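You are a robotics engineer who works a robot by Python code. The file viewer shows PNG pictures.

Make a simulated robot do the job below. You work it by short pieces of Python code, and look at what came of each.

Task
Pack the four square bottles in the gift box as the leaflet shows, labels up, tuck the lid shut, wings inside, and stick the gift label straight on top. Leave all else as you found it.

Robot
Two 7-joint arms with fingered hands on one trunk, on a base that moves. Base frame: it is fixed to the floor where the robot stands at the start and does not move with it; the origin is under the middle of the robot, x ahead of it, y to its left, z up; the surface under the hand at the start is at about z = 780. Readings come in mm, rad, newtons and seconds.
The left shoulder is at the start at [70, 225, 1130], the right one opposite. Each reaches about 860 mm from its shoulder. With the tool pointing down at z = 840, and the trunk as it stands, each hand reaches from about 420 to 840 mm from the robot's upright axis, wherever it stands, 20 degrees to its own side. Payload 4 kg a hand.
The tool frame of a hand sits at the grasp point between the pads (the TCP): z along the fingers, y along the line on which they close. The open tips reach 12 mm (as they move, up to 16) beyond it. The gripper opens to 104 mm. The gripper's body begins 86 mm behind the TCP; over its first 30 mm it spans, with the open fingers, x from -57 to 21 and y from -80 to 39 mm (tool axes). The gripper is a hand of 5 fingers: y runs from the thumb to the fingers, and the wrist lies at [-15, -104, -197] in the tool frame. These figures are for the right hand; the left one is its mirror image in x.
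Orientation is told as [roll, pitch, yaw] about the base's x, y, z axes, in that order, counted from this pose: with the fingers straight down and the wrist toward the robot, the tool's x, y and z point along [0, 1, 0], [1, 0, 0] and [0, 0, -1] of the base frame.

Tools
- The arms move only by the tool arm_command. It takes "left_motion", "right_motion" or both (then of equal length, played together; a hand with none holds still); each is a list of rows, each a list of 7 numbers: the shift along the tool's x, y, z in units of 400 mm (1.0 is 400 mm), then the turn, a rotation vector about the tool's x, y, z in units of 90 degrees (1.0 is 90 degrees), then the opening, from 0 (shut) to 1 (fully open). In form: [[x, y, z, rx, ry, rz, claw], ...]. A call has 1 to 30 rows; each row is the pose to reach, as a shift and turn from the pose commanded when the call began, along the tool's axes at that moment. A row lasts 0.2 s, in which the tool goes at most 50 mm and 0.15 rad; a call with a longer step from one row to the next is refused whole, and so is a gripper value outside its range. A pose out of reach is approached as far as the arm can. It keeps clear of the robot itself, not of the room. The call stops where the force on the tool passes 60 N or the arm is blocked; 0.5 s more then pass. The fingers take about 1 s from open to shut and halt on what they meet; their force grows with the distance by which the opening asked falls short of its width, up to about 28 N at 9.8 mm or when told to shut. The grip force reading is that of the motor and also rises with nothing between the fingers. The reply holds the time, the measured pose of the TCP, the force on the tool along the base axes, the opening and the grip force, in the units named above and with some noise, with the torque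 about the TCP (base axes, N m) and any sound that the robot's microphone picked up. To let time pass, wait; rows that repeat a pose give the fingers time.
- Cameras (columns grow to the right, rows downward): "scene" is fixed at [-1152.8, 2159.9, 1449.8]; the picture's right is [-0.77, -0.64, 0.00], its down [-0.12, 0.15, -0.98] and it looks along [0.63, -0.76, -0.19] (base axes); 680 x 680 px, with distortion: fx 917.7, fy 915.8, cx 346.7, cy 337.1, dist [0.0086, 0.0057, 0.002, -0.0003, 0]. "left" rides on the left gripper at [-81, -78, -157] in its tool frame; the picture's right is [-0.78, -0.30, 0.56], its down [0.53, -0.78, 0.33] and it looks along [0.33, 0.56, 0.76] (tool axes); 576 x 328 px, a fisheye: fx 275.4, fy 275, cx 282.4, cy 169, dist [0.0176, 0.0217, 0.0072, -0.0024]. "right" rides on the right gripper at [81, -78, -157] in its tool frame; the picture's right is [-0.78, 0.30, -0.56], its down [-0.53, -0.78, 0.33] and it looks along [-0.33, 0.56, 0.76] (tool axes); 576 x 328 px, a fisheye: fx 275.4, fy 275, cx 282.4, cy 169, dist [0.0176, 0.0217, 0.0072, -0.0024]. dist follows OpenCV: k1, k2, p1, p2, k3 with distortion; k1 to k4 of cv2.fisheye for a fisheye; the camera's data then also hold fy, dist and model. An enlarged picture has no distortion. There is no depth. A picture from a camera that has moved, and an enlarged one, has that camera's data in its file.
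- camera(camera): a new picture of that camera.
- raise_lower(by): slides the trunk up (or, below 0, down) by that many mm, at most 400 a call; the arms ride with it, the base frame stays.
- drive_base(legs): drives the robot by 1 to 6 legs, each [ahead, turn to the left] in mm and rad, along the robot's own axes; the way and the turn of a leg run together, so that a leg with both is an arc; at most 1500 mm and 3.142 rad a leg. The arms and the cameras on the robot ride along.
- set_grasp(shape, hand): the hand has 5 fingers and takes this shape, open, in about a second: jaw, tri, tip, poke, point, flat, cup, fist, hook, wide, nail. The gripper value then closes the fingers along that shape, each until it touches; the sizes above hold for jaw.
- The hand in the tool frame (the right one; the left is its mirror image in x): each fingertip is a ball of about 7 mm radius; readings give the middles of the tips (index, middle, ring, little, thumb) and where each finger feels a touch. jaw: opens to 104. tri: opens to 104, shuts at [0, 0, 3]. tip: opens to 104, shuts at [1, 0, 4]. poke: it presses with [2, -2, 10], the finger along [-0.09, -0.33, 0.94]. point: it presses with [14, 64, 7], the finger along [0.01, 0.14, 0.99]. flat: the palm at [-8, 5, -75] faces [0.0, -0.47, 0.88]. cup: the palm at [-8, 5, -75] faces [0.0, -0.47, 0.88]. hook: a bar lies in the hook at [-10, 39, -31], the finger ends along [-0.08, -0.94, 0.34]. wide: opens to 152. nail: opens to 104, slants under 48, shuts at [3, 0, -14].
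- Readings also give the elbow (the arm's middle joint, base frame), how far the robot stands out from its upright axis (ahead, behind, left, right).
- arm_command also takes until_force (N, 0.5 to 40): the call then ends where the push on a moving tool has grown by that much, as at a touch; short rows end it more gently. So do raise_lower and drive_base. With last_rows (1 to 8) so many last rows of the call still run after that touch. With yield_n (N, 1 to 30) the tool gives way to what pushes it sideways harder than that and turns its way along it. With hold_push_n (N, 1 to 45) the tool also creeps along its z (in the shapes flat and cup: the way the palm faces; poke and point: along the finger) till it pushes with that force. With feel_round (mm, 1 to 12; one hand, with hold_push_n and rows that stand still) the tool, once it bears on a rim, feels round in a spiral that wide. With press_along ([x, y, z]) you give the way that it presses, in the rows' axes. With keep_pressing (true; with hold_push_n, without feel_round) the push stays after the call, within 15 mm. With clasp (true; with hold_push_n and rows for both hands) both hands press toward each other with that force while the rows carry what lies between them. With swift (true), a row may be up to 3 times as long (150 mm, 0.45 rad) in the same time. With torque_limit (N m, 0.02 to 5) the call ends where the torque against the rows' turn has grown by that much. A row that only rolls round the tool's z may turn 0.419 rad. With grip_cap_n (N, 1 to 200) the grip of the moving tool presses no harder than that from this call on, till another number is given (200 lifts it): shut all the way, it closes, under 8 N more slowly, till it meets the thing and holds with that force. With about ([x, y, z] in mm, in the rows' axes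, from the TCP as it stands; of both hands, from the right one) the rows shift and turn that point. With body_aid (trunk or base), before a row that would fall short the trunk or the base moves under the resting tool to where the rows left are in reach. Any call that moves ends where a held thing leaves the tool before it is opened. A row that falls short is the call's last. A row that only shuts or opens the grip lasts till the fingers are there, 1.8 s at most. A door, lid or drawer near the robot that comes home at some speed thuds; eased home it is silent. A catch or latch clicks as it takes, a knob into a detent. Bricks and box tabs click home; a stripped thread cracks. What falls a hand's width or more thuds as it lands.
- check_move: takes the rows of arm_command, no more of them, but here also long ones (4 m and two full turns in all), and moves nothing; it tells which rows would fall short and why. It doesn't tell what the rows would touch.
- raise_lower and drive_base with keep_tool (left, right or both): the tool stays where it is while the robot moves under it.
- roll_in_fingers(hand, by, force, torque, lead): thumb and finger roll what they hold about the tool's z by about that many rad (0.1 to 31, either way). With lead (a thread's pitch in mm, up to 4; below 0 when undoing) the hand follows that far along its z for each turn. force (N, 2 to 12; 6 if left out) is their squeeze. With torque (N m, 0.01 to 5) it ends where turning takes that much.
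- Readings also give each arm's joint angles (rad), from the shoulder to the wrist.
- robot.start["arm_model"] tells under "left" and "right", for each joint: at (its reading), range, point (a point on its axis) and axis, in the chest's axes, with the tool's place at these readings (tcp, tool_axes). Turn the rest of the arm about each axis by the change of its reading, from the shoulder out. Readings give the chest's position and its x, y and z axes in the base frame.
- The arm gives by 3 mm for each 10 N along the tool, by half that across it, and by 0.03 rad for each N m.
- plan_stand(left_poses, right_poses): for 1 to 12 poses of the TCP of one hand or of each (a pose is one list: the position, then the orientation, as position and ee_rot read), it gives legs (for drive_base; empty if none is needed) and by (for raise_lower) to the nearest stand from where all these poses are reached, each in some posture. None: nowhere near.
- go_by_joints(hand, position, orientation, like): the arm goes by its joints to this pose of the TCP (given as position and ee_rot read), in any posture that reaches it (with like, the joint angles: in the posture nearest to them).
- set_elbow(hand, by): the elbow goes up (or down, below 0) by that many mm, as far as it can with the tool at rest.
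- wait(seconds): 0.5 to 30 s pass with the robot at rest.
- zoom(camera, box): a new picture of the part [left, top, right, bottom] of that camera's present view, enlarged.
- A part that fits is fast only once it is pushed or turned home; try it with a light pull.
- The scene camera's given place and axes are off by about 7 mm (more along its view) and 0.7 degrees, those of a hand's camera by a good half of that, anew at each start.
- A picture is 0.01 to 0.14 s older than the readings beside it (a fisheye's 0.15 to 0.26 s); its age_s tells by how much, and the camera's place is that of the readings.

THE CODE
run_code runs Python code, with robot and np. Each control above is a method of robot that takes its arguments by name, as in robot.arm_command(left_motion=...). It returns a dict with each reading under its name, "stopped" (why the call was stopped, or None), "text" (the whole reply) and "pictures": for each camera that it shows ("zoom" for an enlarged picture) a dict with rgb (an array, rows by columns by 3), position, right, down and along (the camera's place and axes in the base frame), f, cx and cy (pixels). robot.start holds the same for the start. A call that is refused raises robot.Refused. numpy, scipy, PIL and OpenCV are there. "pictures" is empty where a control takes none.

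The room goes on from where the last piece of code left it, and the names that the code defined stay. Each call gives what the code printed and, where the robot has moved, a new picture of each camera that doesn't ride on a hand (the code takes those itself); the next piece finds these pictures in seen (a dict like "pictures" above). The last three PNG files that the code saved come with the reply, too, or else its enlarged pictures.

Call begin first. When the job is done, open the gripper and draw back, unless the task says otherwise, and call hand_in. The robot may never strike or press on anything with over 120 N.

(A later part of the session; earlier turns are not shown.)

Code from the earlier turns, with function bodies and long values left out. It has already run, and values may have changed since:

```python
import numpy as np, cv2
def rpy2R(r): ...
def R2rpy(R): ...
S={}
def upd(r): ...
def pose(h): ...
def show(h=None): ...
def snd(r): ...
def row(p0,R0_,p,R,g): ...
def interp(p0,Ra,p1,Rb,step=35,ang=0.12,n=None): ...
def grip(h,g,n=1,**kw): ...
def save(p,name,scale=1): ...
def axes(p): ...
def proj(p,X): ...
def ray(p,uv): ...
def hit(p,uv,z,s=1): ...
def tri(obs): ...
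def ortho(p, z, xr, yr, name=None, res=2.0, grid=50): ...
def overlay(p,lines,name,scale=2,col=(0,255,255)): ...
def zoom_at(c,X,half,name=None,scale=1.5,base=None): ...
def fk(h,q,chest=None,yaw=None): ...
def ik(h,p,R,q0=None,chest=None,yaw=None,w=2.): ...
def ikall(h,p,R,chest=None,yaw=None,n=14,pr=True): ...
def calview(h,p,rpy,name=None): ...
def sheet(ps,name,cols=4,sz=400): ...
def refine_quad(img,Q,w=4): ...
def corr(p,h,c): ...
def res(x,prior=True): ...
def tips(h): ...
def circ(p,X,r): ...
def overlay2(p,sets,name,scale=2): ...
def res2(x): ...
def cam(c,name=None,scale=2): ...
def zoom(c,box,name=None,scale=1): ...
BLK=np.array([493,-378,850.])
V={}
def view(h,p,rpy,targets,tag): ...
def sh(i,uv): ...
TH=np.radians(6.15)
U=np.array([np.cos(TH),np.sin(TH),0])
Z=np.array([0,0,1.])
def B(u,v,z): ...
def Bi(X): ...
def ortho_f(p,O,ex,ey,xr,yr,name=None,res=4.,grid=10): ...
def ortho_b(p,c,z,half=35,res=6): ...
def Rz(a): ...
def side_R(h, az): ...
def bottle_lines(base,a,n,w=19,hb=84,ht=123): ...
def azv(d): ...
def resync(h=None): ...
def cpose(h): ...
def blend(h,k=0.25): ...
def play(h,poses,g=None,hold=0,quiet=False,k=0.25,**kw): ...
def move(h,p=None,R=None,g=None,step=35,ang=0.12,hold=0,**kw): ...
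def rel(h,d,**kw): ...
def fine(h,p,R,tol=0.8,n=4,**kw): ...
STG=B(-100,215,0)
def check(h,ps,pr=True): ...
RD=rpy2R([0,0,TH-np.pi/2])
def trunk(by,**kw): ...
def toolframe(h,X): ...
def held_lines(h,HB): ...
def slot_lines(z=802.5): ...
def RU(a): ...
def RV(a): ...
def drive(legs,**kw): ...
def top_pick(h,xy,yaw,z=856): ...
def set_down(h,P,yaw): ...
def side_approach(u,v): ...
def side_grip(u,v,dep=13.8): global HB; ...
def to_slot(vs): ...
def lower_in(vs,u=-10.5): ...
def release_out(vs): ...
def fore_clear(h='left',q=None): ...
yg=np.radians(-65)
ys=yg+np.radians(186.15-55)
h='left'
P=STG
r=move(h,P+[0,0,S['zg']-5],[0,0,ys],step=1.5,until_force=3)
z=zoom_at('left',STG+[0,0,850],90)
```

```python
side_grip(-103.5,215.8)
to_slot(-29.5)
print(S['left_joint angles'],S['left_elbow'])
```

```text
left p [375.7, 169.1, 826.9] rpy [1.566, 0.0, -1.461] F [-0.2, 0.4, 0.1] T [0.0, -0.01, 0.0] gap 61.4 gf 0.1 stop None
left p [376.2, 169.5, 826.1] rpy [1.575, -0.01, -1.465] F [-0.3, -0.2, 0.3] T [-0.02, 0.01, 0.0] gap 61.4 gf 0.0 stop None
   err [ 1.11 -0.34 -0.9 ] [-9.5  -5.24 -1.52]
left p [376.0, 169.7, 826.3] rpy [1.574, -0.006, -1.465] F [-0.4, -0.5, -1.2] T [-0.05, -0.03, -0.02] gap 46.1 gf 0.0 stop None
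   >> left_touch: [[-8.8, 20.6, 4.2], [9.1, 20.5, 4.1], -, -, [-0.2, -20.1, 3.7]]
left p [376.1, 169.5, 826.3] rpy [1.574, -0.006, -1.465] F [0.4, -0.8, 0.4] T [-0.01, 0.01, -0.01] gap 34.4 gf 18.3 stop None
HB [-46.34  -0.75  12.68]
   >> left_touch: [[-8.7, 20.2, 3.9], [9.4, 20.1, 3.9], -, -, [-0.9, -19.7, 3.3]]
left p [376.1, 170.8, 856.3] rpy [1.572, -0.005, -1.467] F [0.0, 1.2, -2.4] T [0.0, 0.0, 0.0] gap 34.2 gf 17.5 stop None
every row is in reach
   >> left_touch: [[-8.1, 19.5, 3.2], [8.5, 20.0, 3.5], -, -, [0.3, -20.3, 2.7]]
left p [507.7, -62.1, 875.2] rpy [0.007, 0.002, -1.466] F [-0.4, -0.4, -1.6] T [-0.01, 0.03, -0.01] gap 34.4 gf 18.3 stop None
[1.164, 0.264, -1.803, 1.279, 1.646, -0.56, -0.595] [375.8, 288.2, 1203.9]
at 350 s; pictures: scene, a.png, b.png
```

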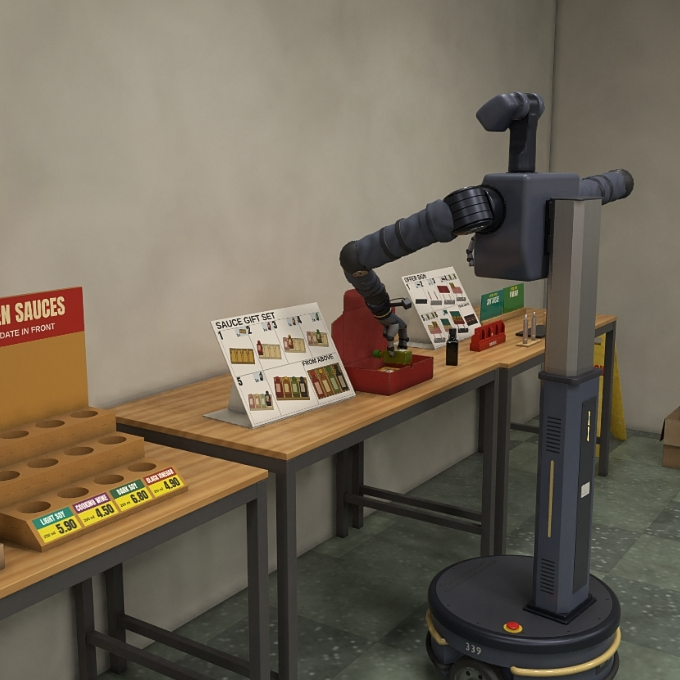

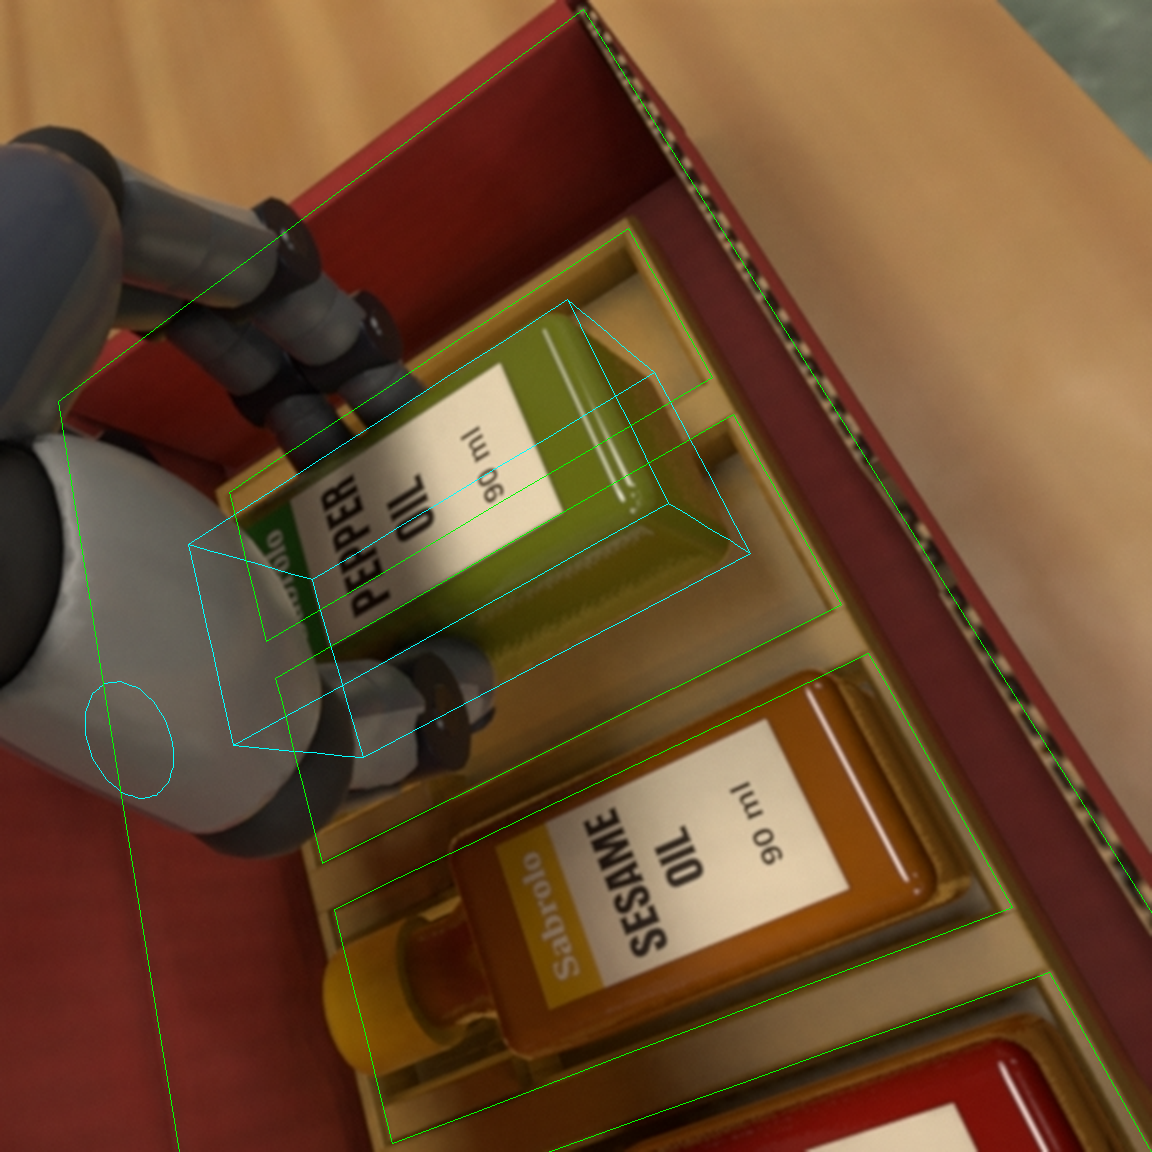

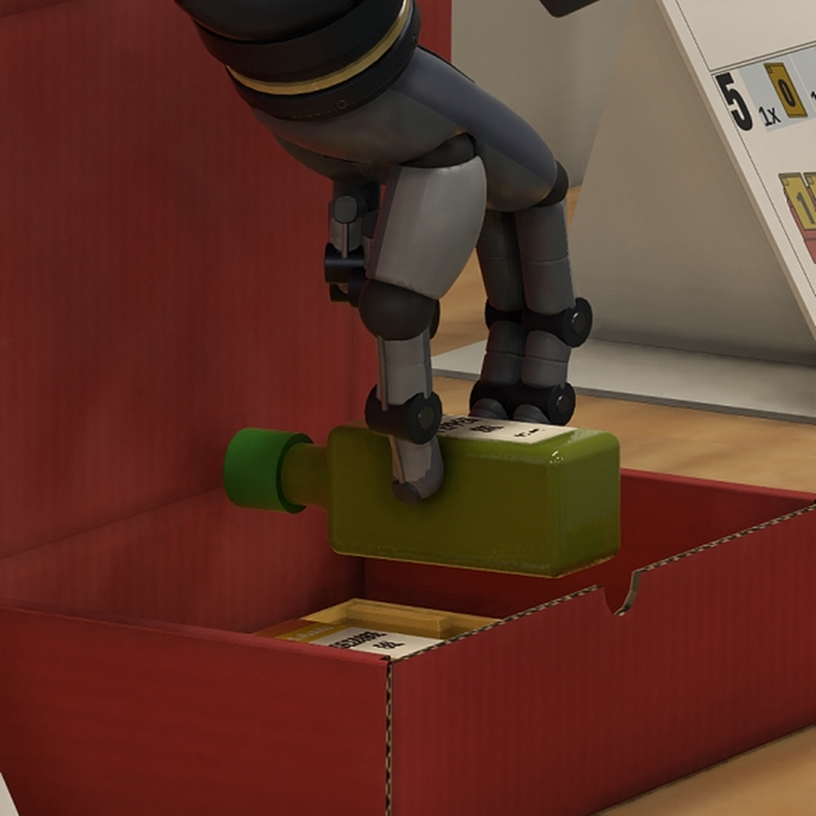

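```python
lower_in(-29.7,u=-11.3)
if pose('left')[0][2]<823.5:
    release_out(-29.7)
```

```text
left p [509.1, -62.5, 843.1] rpy [0.0, 0.05, -1.467] F [1.0, -0.2, -1.8] T [-0.01, 0.05, 0.02] gap 34.5 gf 18.1 stop None
   err [2.32 0.39 0.1 ] [-2.35 -0.25 -3.54]
   >> left_touch: [[-8.2, 20.2, 4.0], [8.9, 19.5, 3.7], -, -, [-0.3, -20.7, 3.6]]
   >> stopped in row 18 (left hand): the force on the tool changed by as much as was asked; the commanded pose now lies on the row's line, as far along as the tool got
left p [508.4, -62.3, 819.8] rpy [-0.002, 0.05, -1.467] F [-1.0, -0.1, -1.0] T [-0.04, 0.0, -0.01] gap 33.3 gf 17.7 stop stopped in row 18 (left hand): the force on the tool changed by as much as was asked; the commanded pose now lies on the row's line, as far along as the tool got
[ -9.62 -29.29 819.8 ]
[[-6.9, 19.8, 4.3], [8.8, 18.8, 3.0], None, None, [-0.3, -21.4, 3.1]] [0.0, 0.6, -1.4]
   >> left_touch: [[-8.3, 19.9, 4.3], [9.1, 17.7, 4.4], -, -, [0.0, -21.1, 3.6]]
left p [508.3, -62.0, 819.6] rpy [0.001, 0.049, -1.468] F [-1.0, -0.3, -0.9] T [-0.02, -0.02, 0.0] gap 33.3 gf 18.2 stop None
   >> left_touch: [-, -, -, -, [-0.1, -38.3, -2.0]]
left p [508.4, -62.5, 818.0] rpy [-0.002, 0.051, -1.47] F [-0.6, -1.6, -0.2] T [0.01, 0.01, -0.01] gap 42.3 gf 0.0 stop None
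[[-8.5, 26.0, 4.7], [9.7, 27.2, 3.2], [25.1, -3.7, -65.8], [37.8, -6.3, -71.6], [-0.5, -28.6, 2.6]]
left p [508.6, -63.1, 838.3] rpy [-0.002, 0.051, -1.47] F [-0.4, 0.2, 0.4] T [-0.03, 0.02, 0.04] gap 41.2 gf 0.1 stop None
at 366 s; pictures: scene, a.png
```

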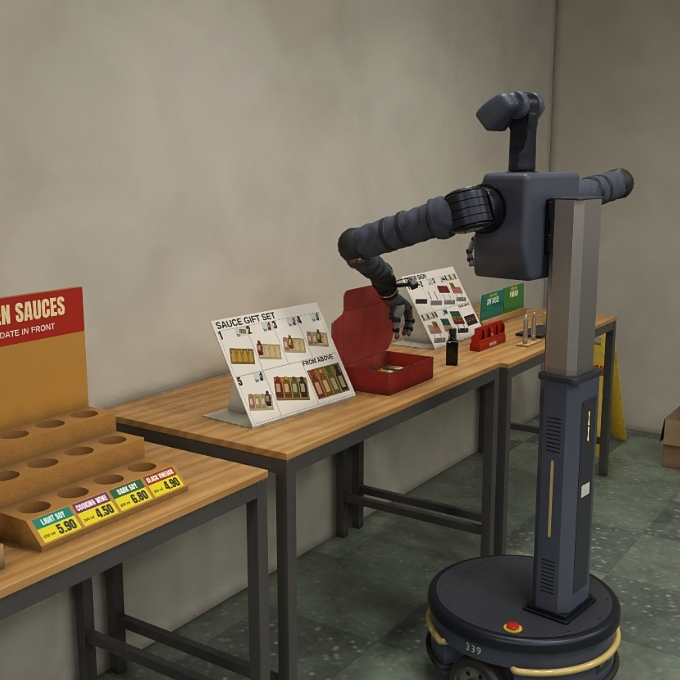

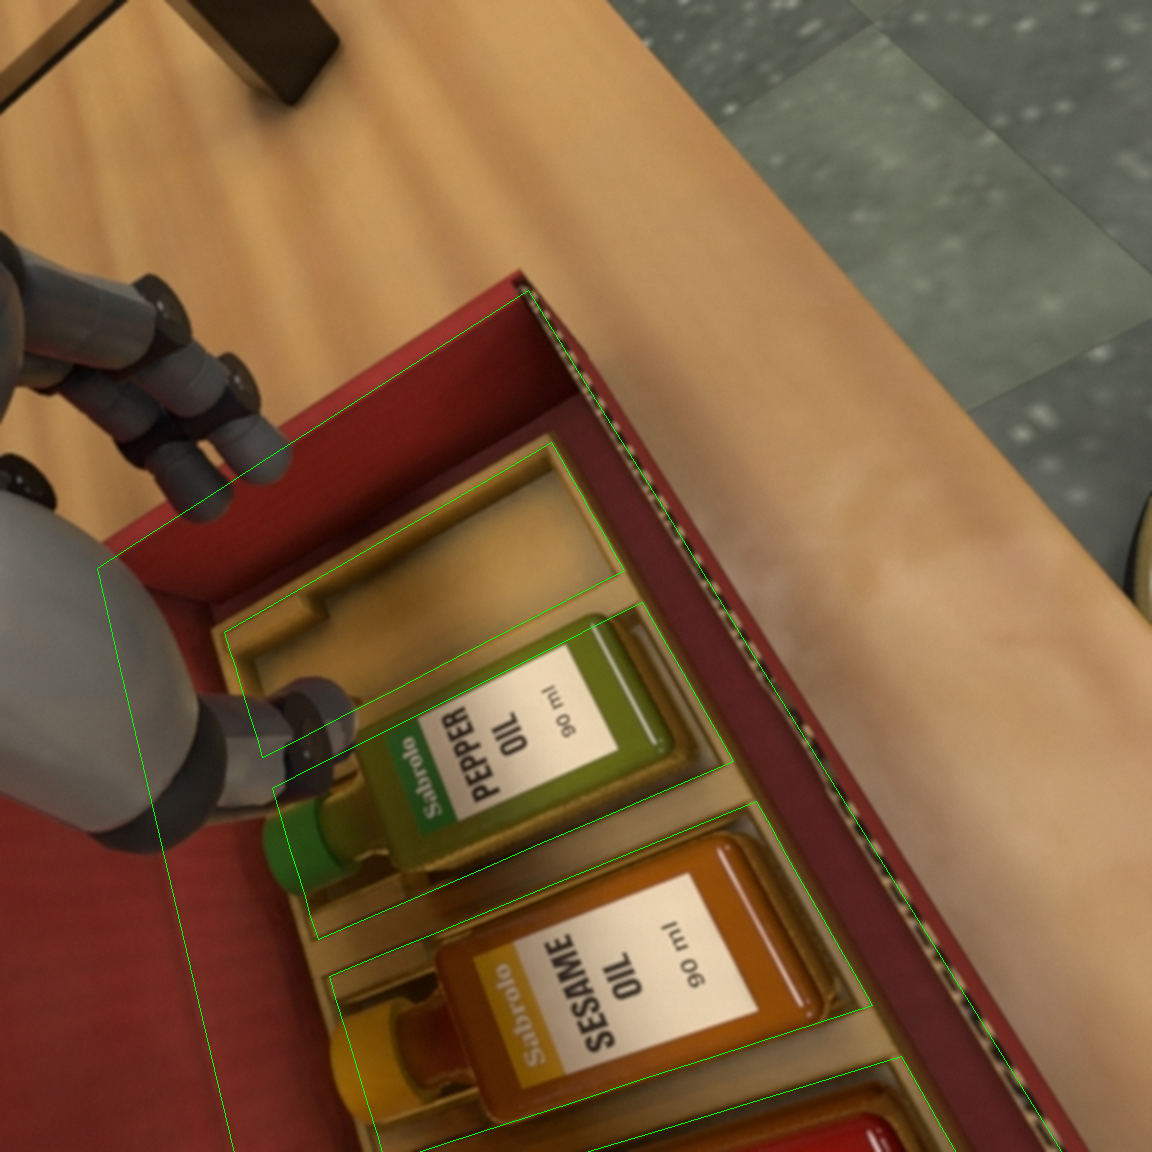

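```python
move('left',B(-80,120,1010),RD,quiet=True)
move('left',[400,430,1130],[0,0,0],quiet=True)
view('right',[600,-400,1060],[0,0,np.pi/2],[('b',BLK,60)],'k1')
z=V['k1b'];overlay2(z,[(z,bottle_lines([509.2,-381,780],Z,azv(28)),(0,255,255))],'a.png',1.5);
print(S['right_joint angles'])
```

```text
right p [602.2, -400.3, 1060.2] rpy [-0.002, -0.006, 1.572] F [0.4, -0.7, -0.7] T [0.01, -0.04, -0.02] gap 63.0 gf 0.0 stop None
[1.201, 0.763, -0.93, 0.719, 1.761, -1.688, -1.665]
at 375 s; pictures: scene, a.png
```

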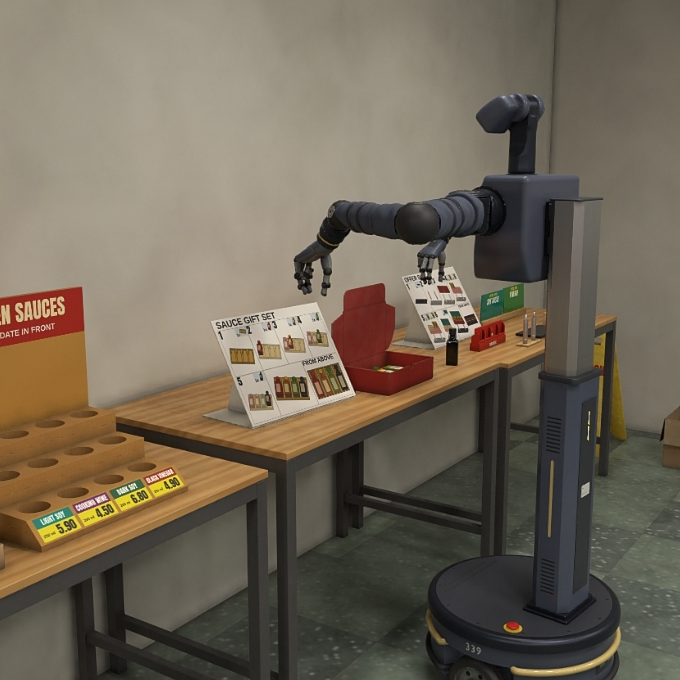

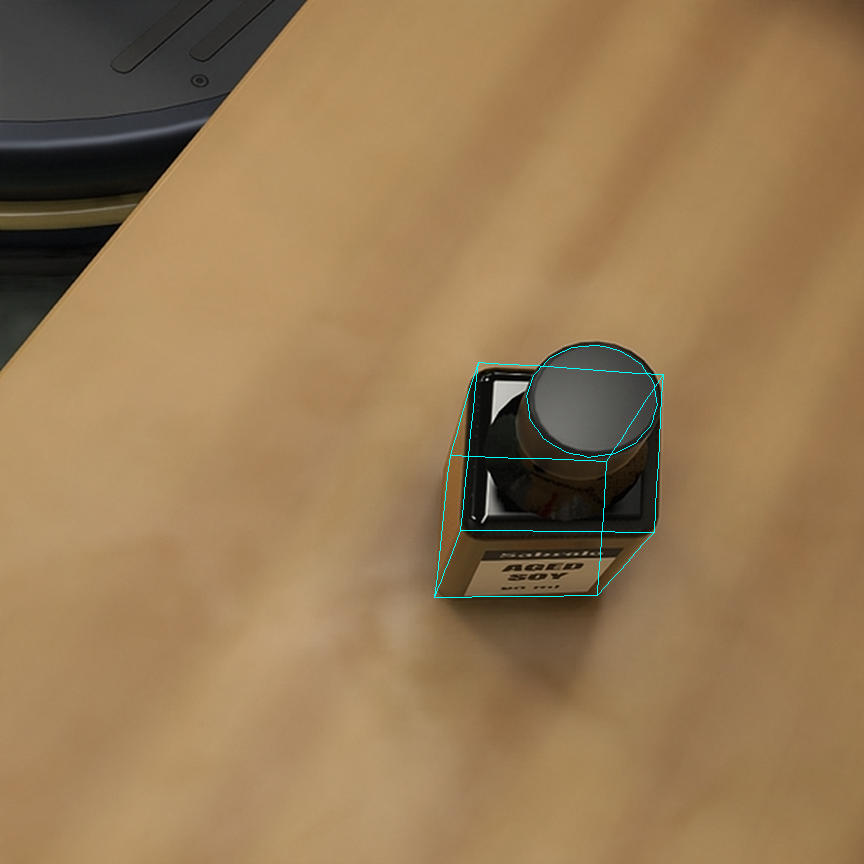

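```python
STG2=B(-100,-215,0)
yk=np.radians(118)
move('right',[500,-360,1040],[0,0,np.pi/2],quiet=True)
trunk(-50)
r=check('right',[([509.2,-381,980],[0,0,yk]),([509.2,-381,856],[0,0,yk]),([509.2,-381,900],[0,0,yk]),(STG2+[20,-20,900],[0,0,TH]),(STG2+[0,0,856],[0,0,TH])])
if 'every' in r['text']:
    move('right',[509.2,-381,980],[0,0,yk],g=62/104,quiet=True)
    move('right',[509.2,-381,930],[0,0,yk],step=15,until_force=4)
    upd(robot.wait(seconds=0.5))
    z=zoom_at('right',[509.2,-381,870],90)
    overlay2(z,[(z,bottle_lines([509.2,-381,780],Z,azv(28)),(0,255,255))],'a.png',2);
    print(S['right_elbow'])
```

```text
chest [6.2, 0.7, 1284.2]
every row is in reach
right p [509.3, -380.9, 927.9] rpy [-0.004, -0.001, 2.059] F [0.0, -0.1, -0.6] T [0.01, 0.0, 0.02] gap 63.0 gf 0.0 stop None
[263.1, -469.2, 1162.4]
at 382 s; pictures: scene, a.png
```

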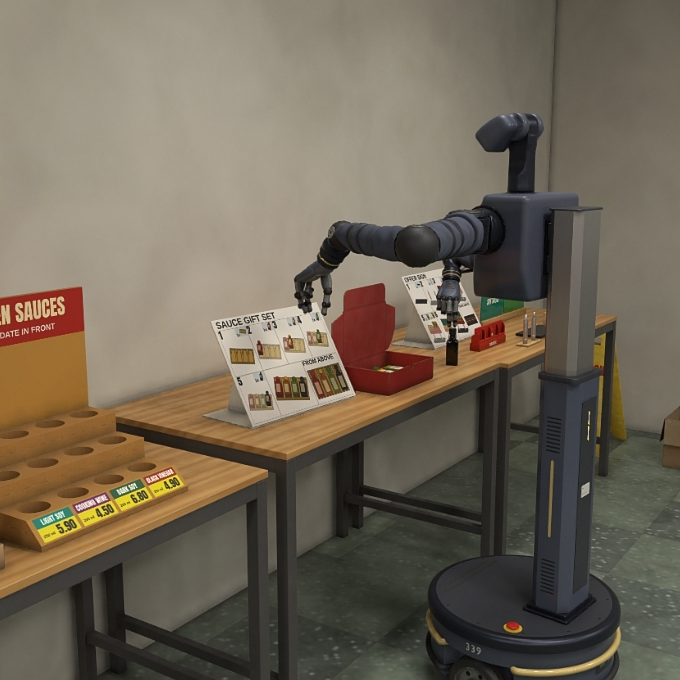

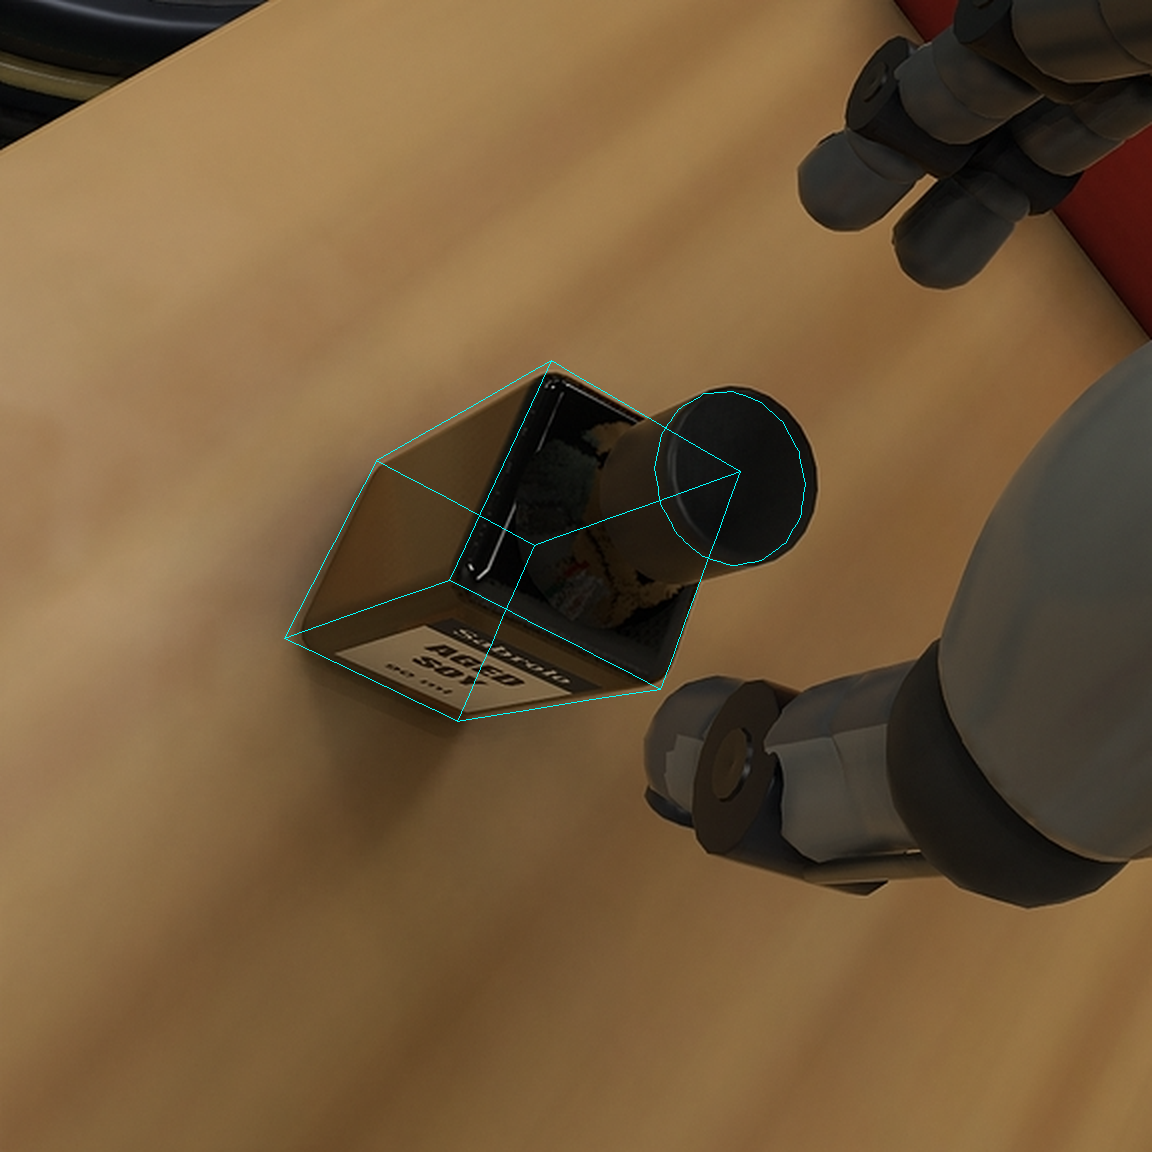

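```python
ok=top_pick('right',(509.9,-380.3),yk)
if ok:
    move('right',[509,-381,905],[0,0,yk],step=15,quiet=True)
    move('right',STG2+[15,-25,905],[0,0,TH],step=15,ang=0.08,quiet=True)
    set_down('right',STG2,TH)
    z=zoom_at('right',STG2+[0,0,850],90)
    overlay2(z,[(z,bottle_lines(STG2+[0,0,780],Z,-U),(0,255,255))],'a.png',2);
    V['stg1']=z
```

```text
right p [510.0, -380.0, 856.2] rpy [0.006, -0.002, 2.06] F [-0.1, 0.2, -0.3] T [0.0, -0.03, 0.0] gap 63.0 gf 0.1 stop None
right p [510.0, -380.0, 856.2] rpy [0.006, -0.002, 2.06] F [-0.1, 0.2, -0.3] T [0.0, -0.03, 0.0] gap 63.0 gf 0.1 stop None
   err [0.1 0.3 0.2] [-1.05  6.24  0.52]
right p [510.1, -379.9, 856.1] rpy [0.004, -0.002, 2.06] F [-0.6, -0.8, -0.1] T [0.01, 0.01, 0.01] gap 43.8 gf 0.0 stop None
   >> right_touch: [[8.0, 19.9, 3.7], [-8.5, 20.7, 4.4], -, -, [0.2, -20.1, 2.6]]
right p [510.1, -379.8, 855.9] rpy [0.006, -0.002, 2.06] F [0.1, 0.3, 0.5] T [-0.01, 0.05, -0.01] gap 35.8 gf 15.8 stop None
   >> right_touch: [[8.1, 19.1, 3.4], [-8.3, 19.9, 4.2], -, -, [-0.4, -20.3, 2.7]]
right p [509.1, -379.3, 879.6] rpy [0.004, -0.002, 2.06] F [-0.7, -0.4, -3.1] T [0.0, 0.05, 0.01] gap 35.7 gf 16.0 stop None
right p [437.6, -258.1, 866.4] rpy [-0.001, 0.005, 0.106] F [0.6, 0.5, -1.6] T [0.01, 0.02, 0.01] gap 33.8 gf 16.2 stop None
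   err [-0.84 -1.48  0.5 ] [-1.53  4.87 -1.34]
   >> right_touch: [[7.9, 19.3, 4.0], [-9.8, 20.4, 4.1], -, -, [0.6, -20.5, 3.6]]
   >> stopped in row 9 (right hand): the force on the tool changed by as much as was asked; the commanded pose now lies on the row's line, as far along as the tool got
right p [439.6, -257.6, 855.7] rpy [0.004, 0.0, 0.113] F [-0.3, -0.6, -1.1] T [0.01, -0.01, 0.01] gap 33.8 gf 15.4 stop stopped in row 9 (right hand): the force on the tool changed by as much as was asked; the commanded pose now lies on the row's line, as far along as the tool got
   >> right_touch: [[9.0, 18.6, 3.8], [-8.9, 20.4, 4.5], -, -, [-0.2, -20.0, 3.6]]
right p [437.8, -256.3, 856.2] rpy [0.004, -0.002, 0.113] F [1.0, -0.1, 0.2] T [-0.04, -0.01, -0.02] gap 34.0 gf 16.3 stop None
right p [437.8, -256.8, 853.2] rpy [0.004, 0.0, 0.113] F [-0.2, -0.3, -0.2] T [0.01, 0.0, -0.02] gap 40.0 gf 0.0 stop None
right p [437.9, -256.8, 853.4] rpy [0.004, -0.002, 0.113] F [-1.0, 0.4, -0.9] T [-0.01, 0.01, -0.03] gap 63.9 gf 0.1 stop None
at 405 s; pictures: scene, a.png
```

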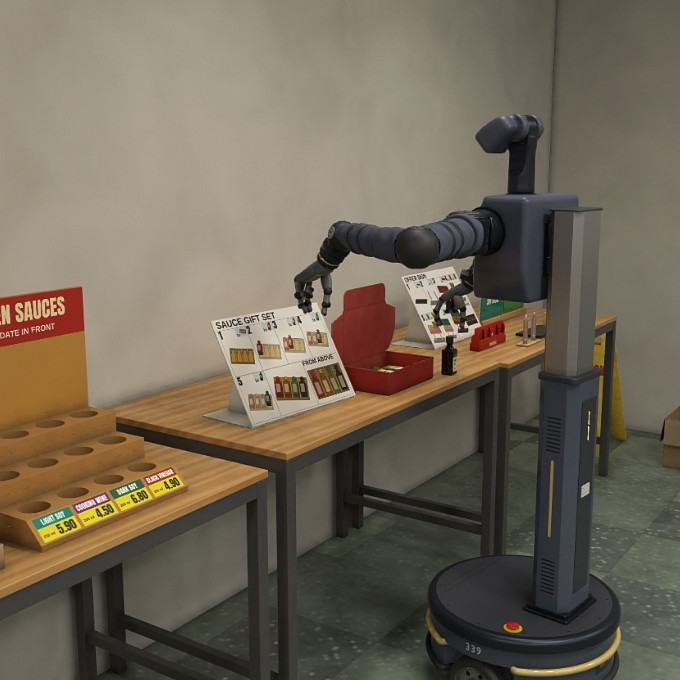

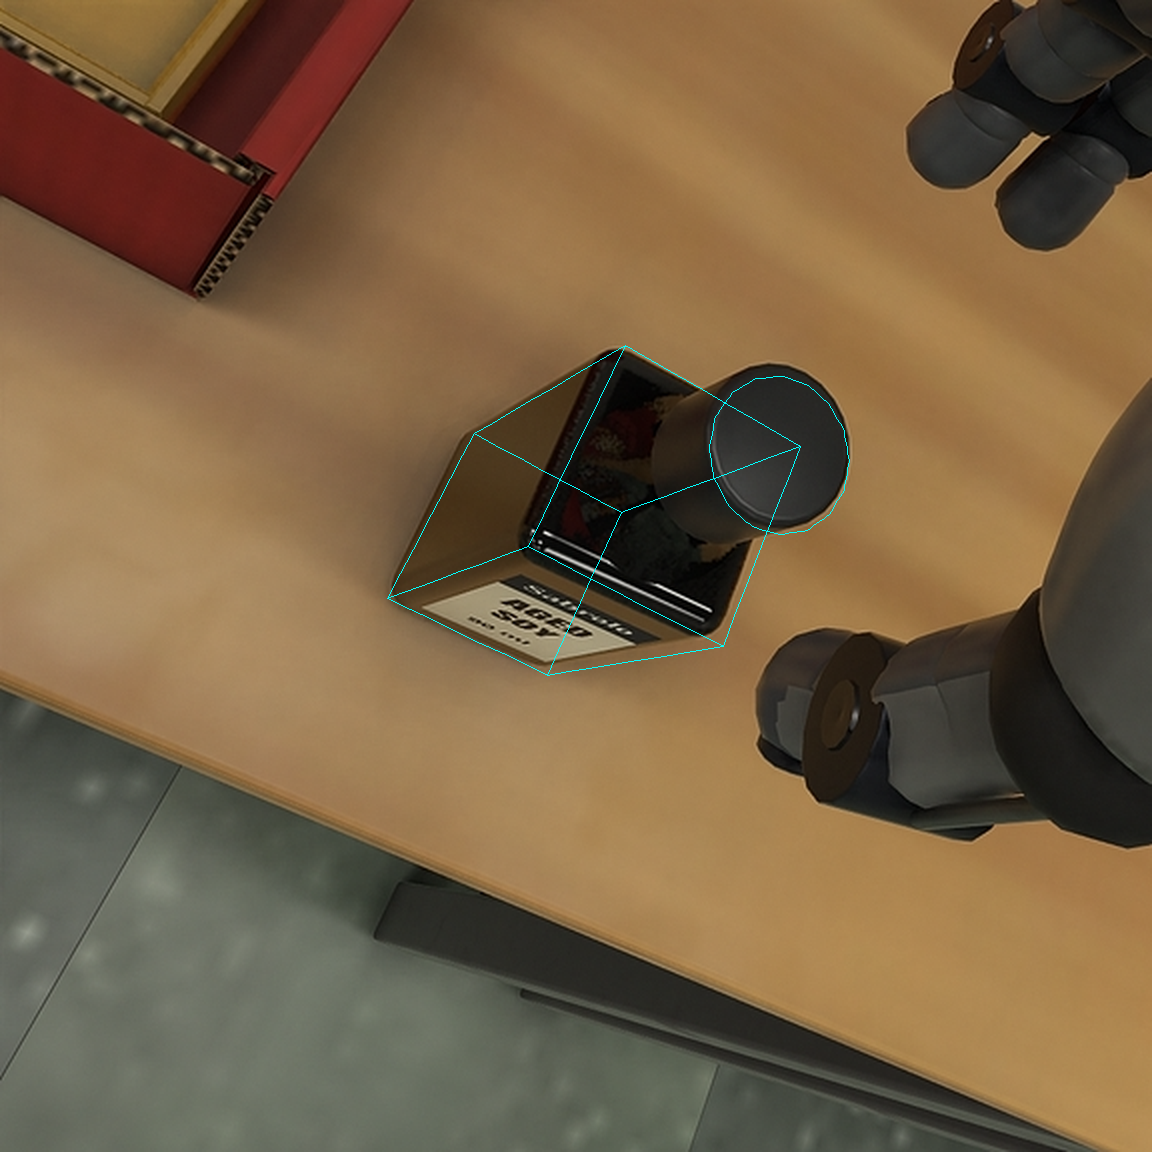

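```python
trunk(45)
RDr=rpy2R([0,0,TH+np.pi/2]);RSr=side_R('right',TH)
ub,vb=-99,-213.7
move('right',B(-160,vb,965),RDr,quiet=True)
ps=interp(*cpose('right'),B(-175,vb,870),RSr,ang=0.1)
r=check('right',ps+[(B(-160,vb,829),RSr),(B(-113,vb,829),RSr),(B(-113,vb,910),RSr),(B(-25,-90,915),RDr),(B(-10,-82,820),RDr)])
if 'every row' in r['text']:
    play('right',ps,hold=1,quiet=True)
    move('right',B(ub-48,vb,840),RSr,step=10,until_force=4)
    upd(robot.wait(seconds=0.5))
    z=zoom_at('right',B(ub,vb,830),110);V['stg2']=z
    overlay2(z,[(z,bottle_lines(B(ub,vb,780),Z,-U),(0,255,255))],'a.png',2)
```

```text
chest [7.9, 1.1, 1323.1]
right hand would fall short: row 14, 15, 16, 17, 18, 19, 20 (row 14: joint 7 at its end (1 is at the shoulder); short by 7.0 mm and 0.122 rad; another posture of the arm reaches the last pose; with body_aid the robot looks for a place from which the rows are in reach)
at 409 s; pictures: scene
```

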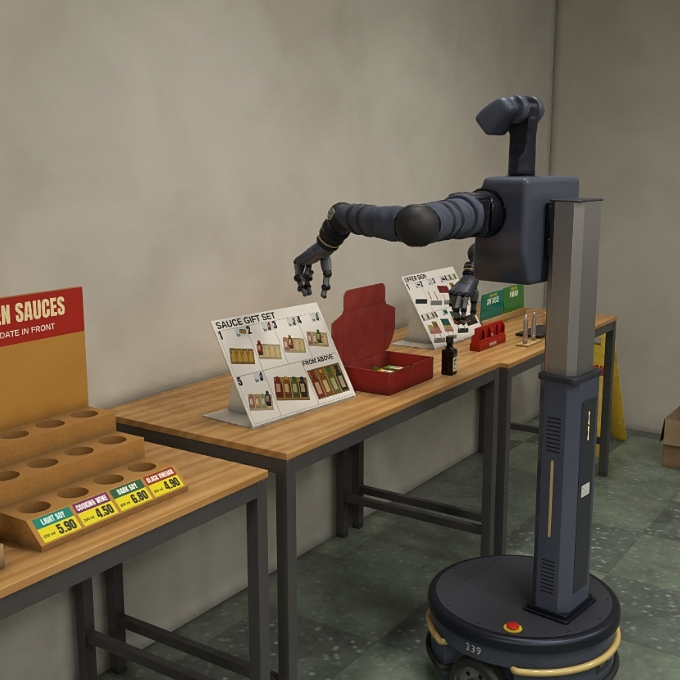

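```python
print(S['right_joint angles'],S['right_elbow'])
def elbow(h,by):
    r=upd(robot.set_elbow(hand=h,by=by));resync();snd(r);print(S[h+'_joint angles'],S[h+'_elbow'])
elbow('right',-100)
ps=interp(*cpose('right'),B(-175,vb,870),RSr,ang=0.1)
r=check('right',ps+[(B(-160,vb,829),RSr),(B(-113,vb,829),RSr),(B(-113,vb,910),RSr),(B(-25,-90,915),RDr),(B(-10,-82,820),RDr)])
if 'every row' in r['text']:
    play('right',ps,hold=1,quiet=True)
    move('right',B(ub-48,vb,840),RSr,step=10,until_force=4)
    upd(robot.wait(seconds=0.5))
    print(S['right_joint angles'],S['right_elbow'])
    z=zoom_at('right',B(ub,vb,830),110);V['stg2']=z
    overlay2(z,[(z,bottle_lines(B(ub,vb,780),Z,-U),(0,255,255))],'a.png',2)
```

```text
[0.595, 1.241, -0.963, 1.958, 1.796, -1.08, -1.234] [153.1, -528.6, 1231.8]
[0.147, 0.958, -0.3, 1.96, 1.562, -1.443, -1.19] [123.1, -495.1, 1135.0]
right hand would fall short: row 14, 15, 16, 17, 18, 19, 20 (row 14: joint 7 at its end (1 is at the shoulder); short by 7.0 mm and 0.122 rad; another posture of the arm reaches the last pose; with body_aid the robot looks for a place from which the rows are in reach)
at 411 s; pictures: scene
```

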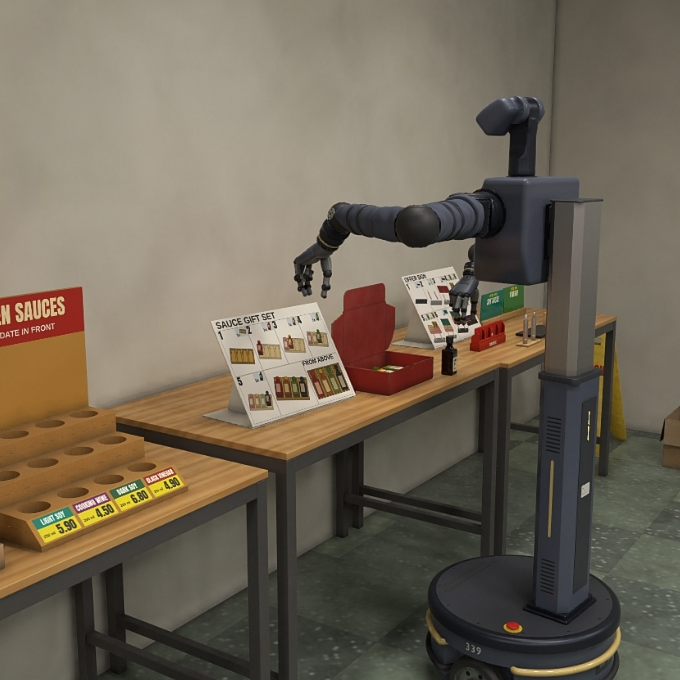

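```python
RSm=side_R('right',-TH);RDm=rpy2R([0,0,np.pi/2-TH])
opts={}
opts['mirror']=[(np.array([332,-166,960.]),RDm)]+interp([332,-166,960],RDm,[317,-165,870],RSm,n=10)+[(B(-175,vb,870),RSr),(B(-160,vb,829),RSr),(B(-113,vb,829),RSr),(B(-113,vb,910),RSr),(np.array([385,-170,910.]),RSm)]+interp([385,-170,910],RSm,B(-25,-90,915),RDr,n=8)+[(B(-10,-82,820),RDr)]
opts['mid']=[(B(-160,-120,960),RDr)]+interp(B(-160,-120,960),RDr,B(-175,-120,870),RSr,n=10)+[(B(-175,vb,870),RSr),(B(-160,vb,829),RSr),(B(-113,vb,829),RSr),(B(-113,vb,910),RSr),(B(-95,-150,910),RSr)]+interp(B(-95,-150,910),RSr,B(-25,-90,915),RDr,n=8)+[(B(-10,-82,820),RDr)]
for k,ps in opts.items():
    print(k);check('right',ps)
ikall('right',B(-113,vb,829),RSr,n=10);
```

```text
mirror
every row is in reach
mid
every row is in reach
  marg 1.09 [-0.05  0.85 -0.92  1.31  0.42  0.91 -1.39] elbow [  75. -461. 1095.]
  marg 0.87 [-0.28  0.62 -0.37  1.31 -0.21  0.88 -1.  ] elbow [  17. -409. 1058.]
  marg 0.76 [ 0.48  0.92 -1.81  1.31  1.04  1.16 -1.7 ] elbow [ 170. -475. 1132.]
  marg 0.60 [-0.31  0.2   0.23  1.31 -1.01  1.14 -0.57] elbow [  -5. -294. 1013.]
  marg 0.54 [-0.3   0.14  0.32  1.31 -1.11  1.2  -0.53] elbow [  -1. -276. 1008.]
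at 411 s; pictures: scene
```

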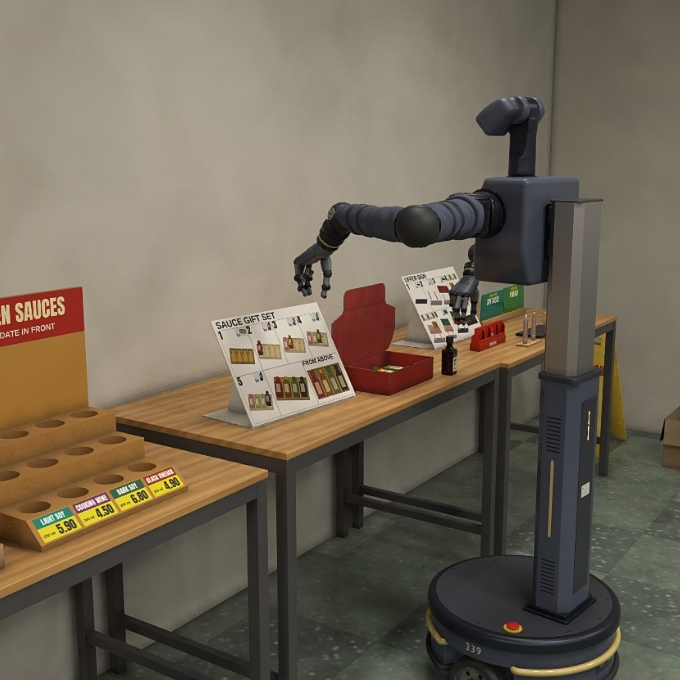

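```python
move('right',B(-160,-120,960),RDr,quiet=True)
move('right',B(-175,-120,870),RSr,ang=0.1)
print(S['right_joint angles'],S['right_elbow'])
move('right',B(-175,vb,870),RSr,step=20,quiet=True)
move('right',B(ub-48,vb,840),RSr,step=10,until_force=4)
upd(robot.wait(seconds=0.5))
print(S['right_joint angles'],S['right_elbow'])
z=zoom_at('right',B(ub,vb,830),110);V['stg2']=z
overlay2(z,[(z,bottle_lines(B(ub,vb,780),Z,-U),(0,255,255))],'a.png',2)
check('right',[(B(-140,vb,829),RSr),(B(-113,vb,829),RSr),(B(-113,vb,910),RSr),(B(-95,-150,910),RSr)]+interp(B(-95,-150,910),RSr,B(-25,-90,915),RDr,n=16)+[(B(-10,-82,820),RDr)]);
```

```text
right p [353.0, -169.8, 870.6] rpy [-1.571, 0.003, 1.677] F [0.6, 0.2, -0.1] T [-0.02, -0.02, -0.02] gap 63.8 gf 0.0 stop None
[-0.232, 0.878, -0.951, 1.688, 0.62, 0.747, -1.782] [37.7, -470.3, 1103.9]
right p [393.0, -258.8, 840.3] rpy [-1.569, 0.003, 1.677] F [-0.7, 0.6, 0.7] T [0.02, 0.04, -0.01] gap 63.8 gf 0.1 stop None
[-0.11, 0.925, -0.967, 1.412, 0.517, 0.93, -1.494] [64.2, -479.0, 1113.8]
every row is in reach
at 419 s; pictures: scene, a.png
```

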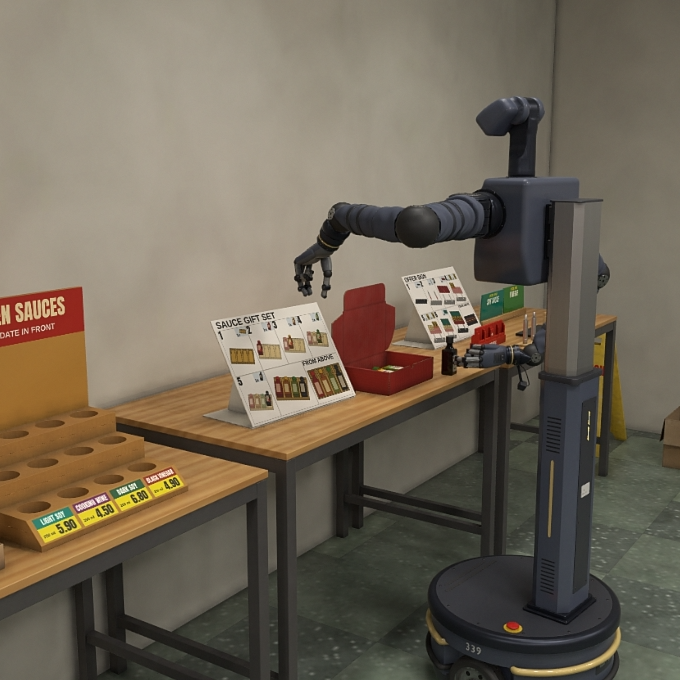

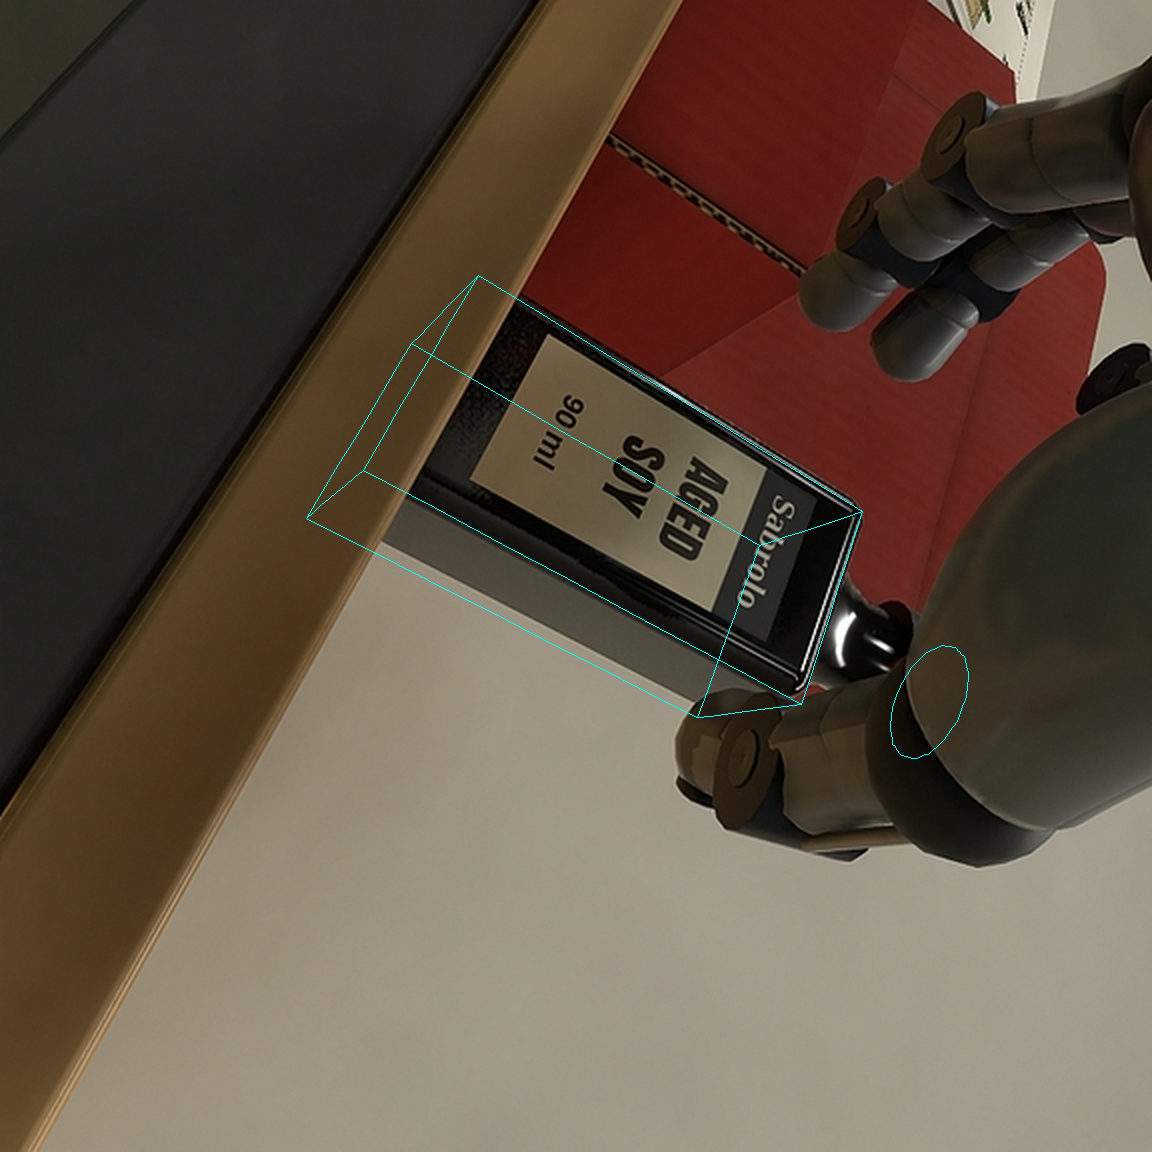

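```python
h='right';ub,vb=-99,-213.0
move(h,B(ub-38,vb,827),RSr,step=8,until_force=4,quiet=True)
r=move(h,B(ub-14.6,vb,827),RSr,step=5,until_force=3)
fine(h,B(ub-14.6,vb,827),RSr)
grip(h,46/104,n=2)
r=grip(h,0,n=2,grip_cap_n=18)
HB=toolframe(h,B(ub,vb,780));print('HB',HB)
rel(h,[0,0,30],step=6,hold=2)
ps=interp(*cpose(h),B(-108,vb,910),RSr,step=15)+interp(B(-108,vb,910),RSr,B(-95,-150,910),RSr,step=15)
play(h,ps,quiet=True)
move(h,B(-25,-90,915),RDr,ang=0.08,hold=1)
move(h,B(-11,-82,880),RDr,step=8,hold=1)
upd(robot.wait(seconds=0.5))
z=zoom_at(h,B(-15,-70,830),115);V['pl1']=z
overlay2(z,[(z,held_lines(h,HB),(0,255,255)),(z,slot_lines(),(0,255,0))],'a.png',2);
zoom_at('scene',pose(h)[0],40,'b.png',1.2);
```

```text
right p [425.9, -256.1, 826.1] rpy [-1.569, 0.003, 1.677] F [0.9, -0.3, -0.8] T [0.0, 0.0, 0.01] gap 63.8 gf 0.1 stop None
right p [424.1, -256.4, 827.4] rpy [-1.573, -0.001, 1.682] F [0.7, -0.1, 0.0] T [0.0, -0.01, 0.02] gap 63.8 gf 0.1 stop None
   err [-0.6  -0.31  0.4 ] [ 1.23 -2.08  3.86]
right p [424.0, -256.2, 827.4] rpy [-1.573, -0.001, 1.682] F [-0.2, -0.1, 0.6] T [-0.04, 0.01, 0.02] gap 45.3 gf 0.1 stop None
   >> right_touch: [[8.0, 19.1, 3.5], [-9.0, 18.7, 3.8], -, -, [-0.1, -21.4, 3.0]]
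right p [424.2, -256.5, 827.2] rpy [-1.573, -0.001, 1.682] F [0.0, -0.4, 0.2] T [-0.02, 0.0, 0.0] gap 33.6 gf 17.9 stop None
HB [47.23  0.24 15.04]
   >> right_touch: [[7.9, 19.0, 4.1], [-9.1, 18.5, 4.0], -, -, [0.0, -20.9, 3.7]]
right p [424.9, -257.0, 857.9] rpy [-1.571, 0.001, 1.682] F [0.1, 0.0, -2.2] T [-0.01, 0.03, -0.03] gap 34.0 gf 17.7 stop None
   >> right_touch: [[9.3, 19.1, 4.0], [-9.0, 20.8, 3.9], -, -, [0.2, -21.1, 3.4]]
right p [498.7, -125.3, 915.7] rpy [0.002, -0.003, 1.678] F [-0.1, 0.8, -1.9] T [-0.01, -0.01, 0.01] gap 33.1 gf 18.0 stop None
   >> right_touch: [[8.5, 18.4, 3.6], [-8.9, 20.2, 3.7], -, -, [0.1, -21.2, 2.5]]
right p [511.7, -114.7, 880.0] rpy [0.0, -0.001, 1.678] F [-0.2, 0.4, -1.6] T [0.02, 0.01, 0.0] gap 33.1 gf 17.8 stop None
at 436 s; pictures: scene, a.png, b.png
```

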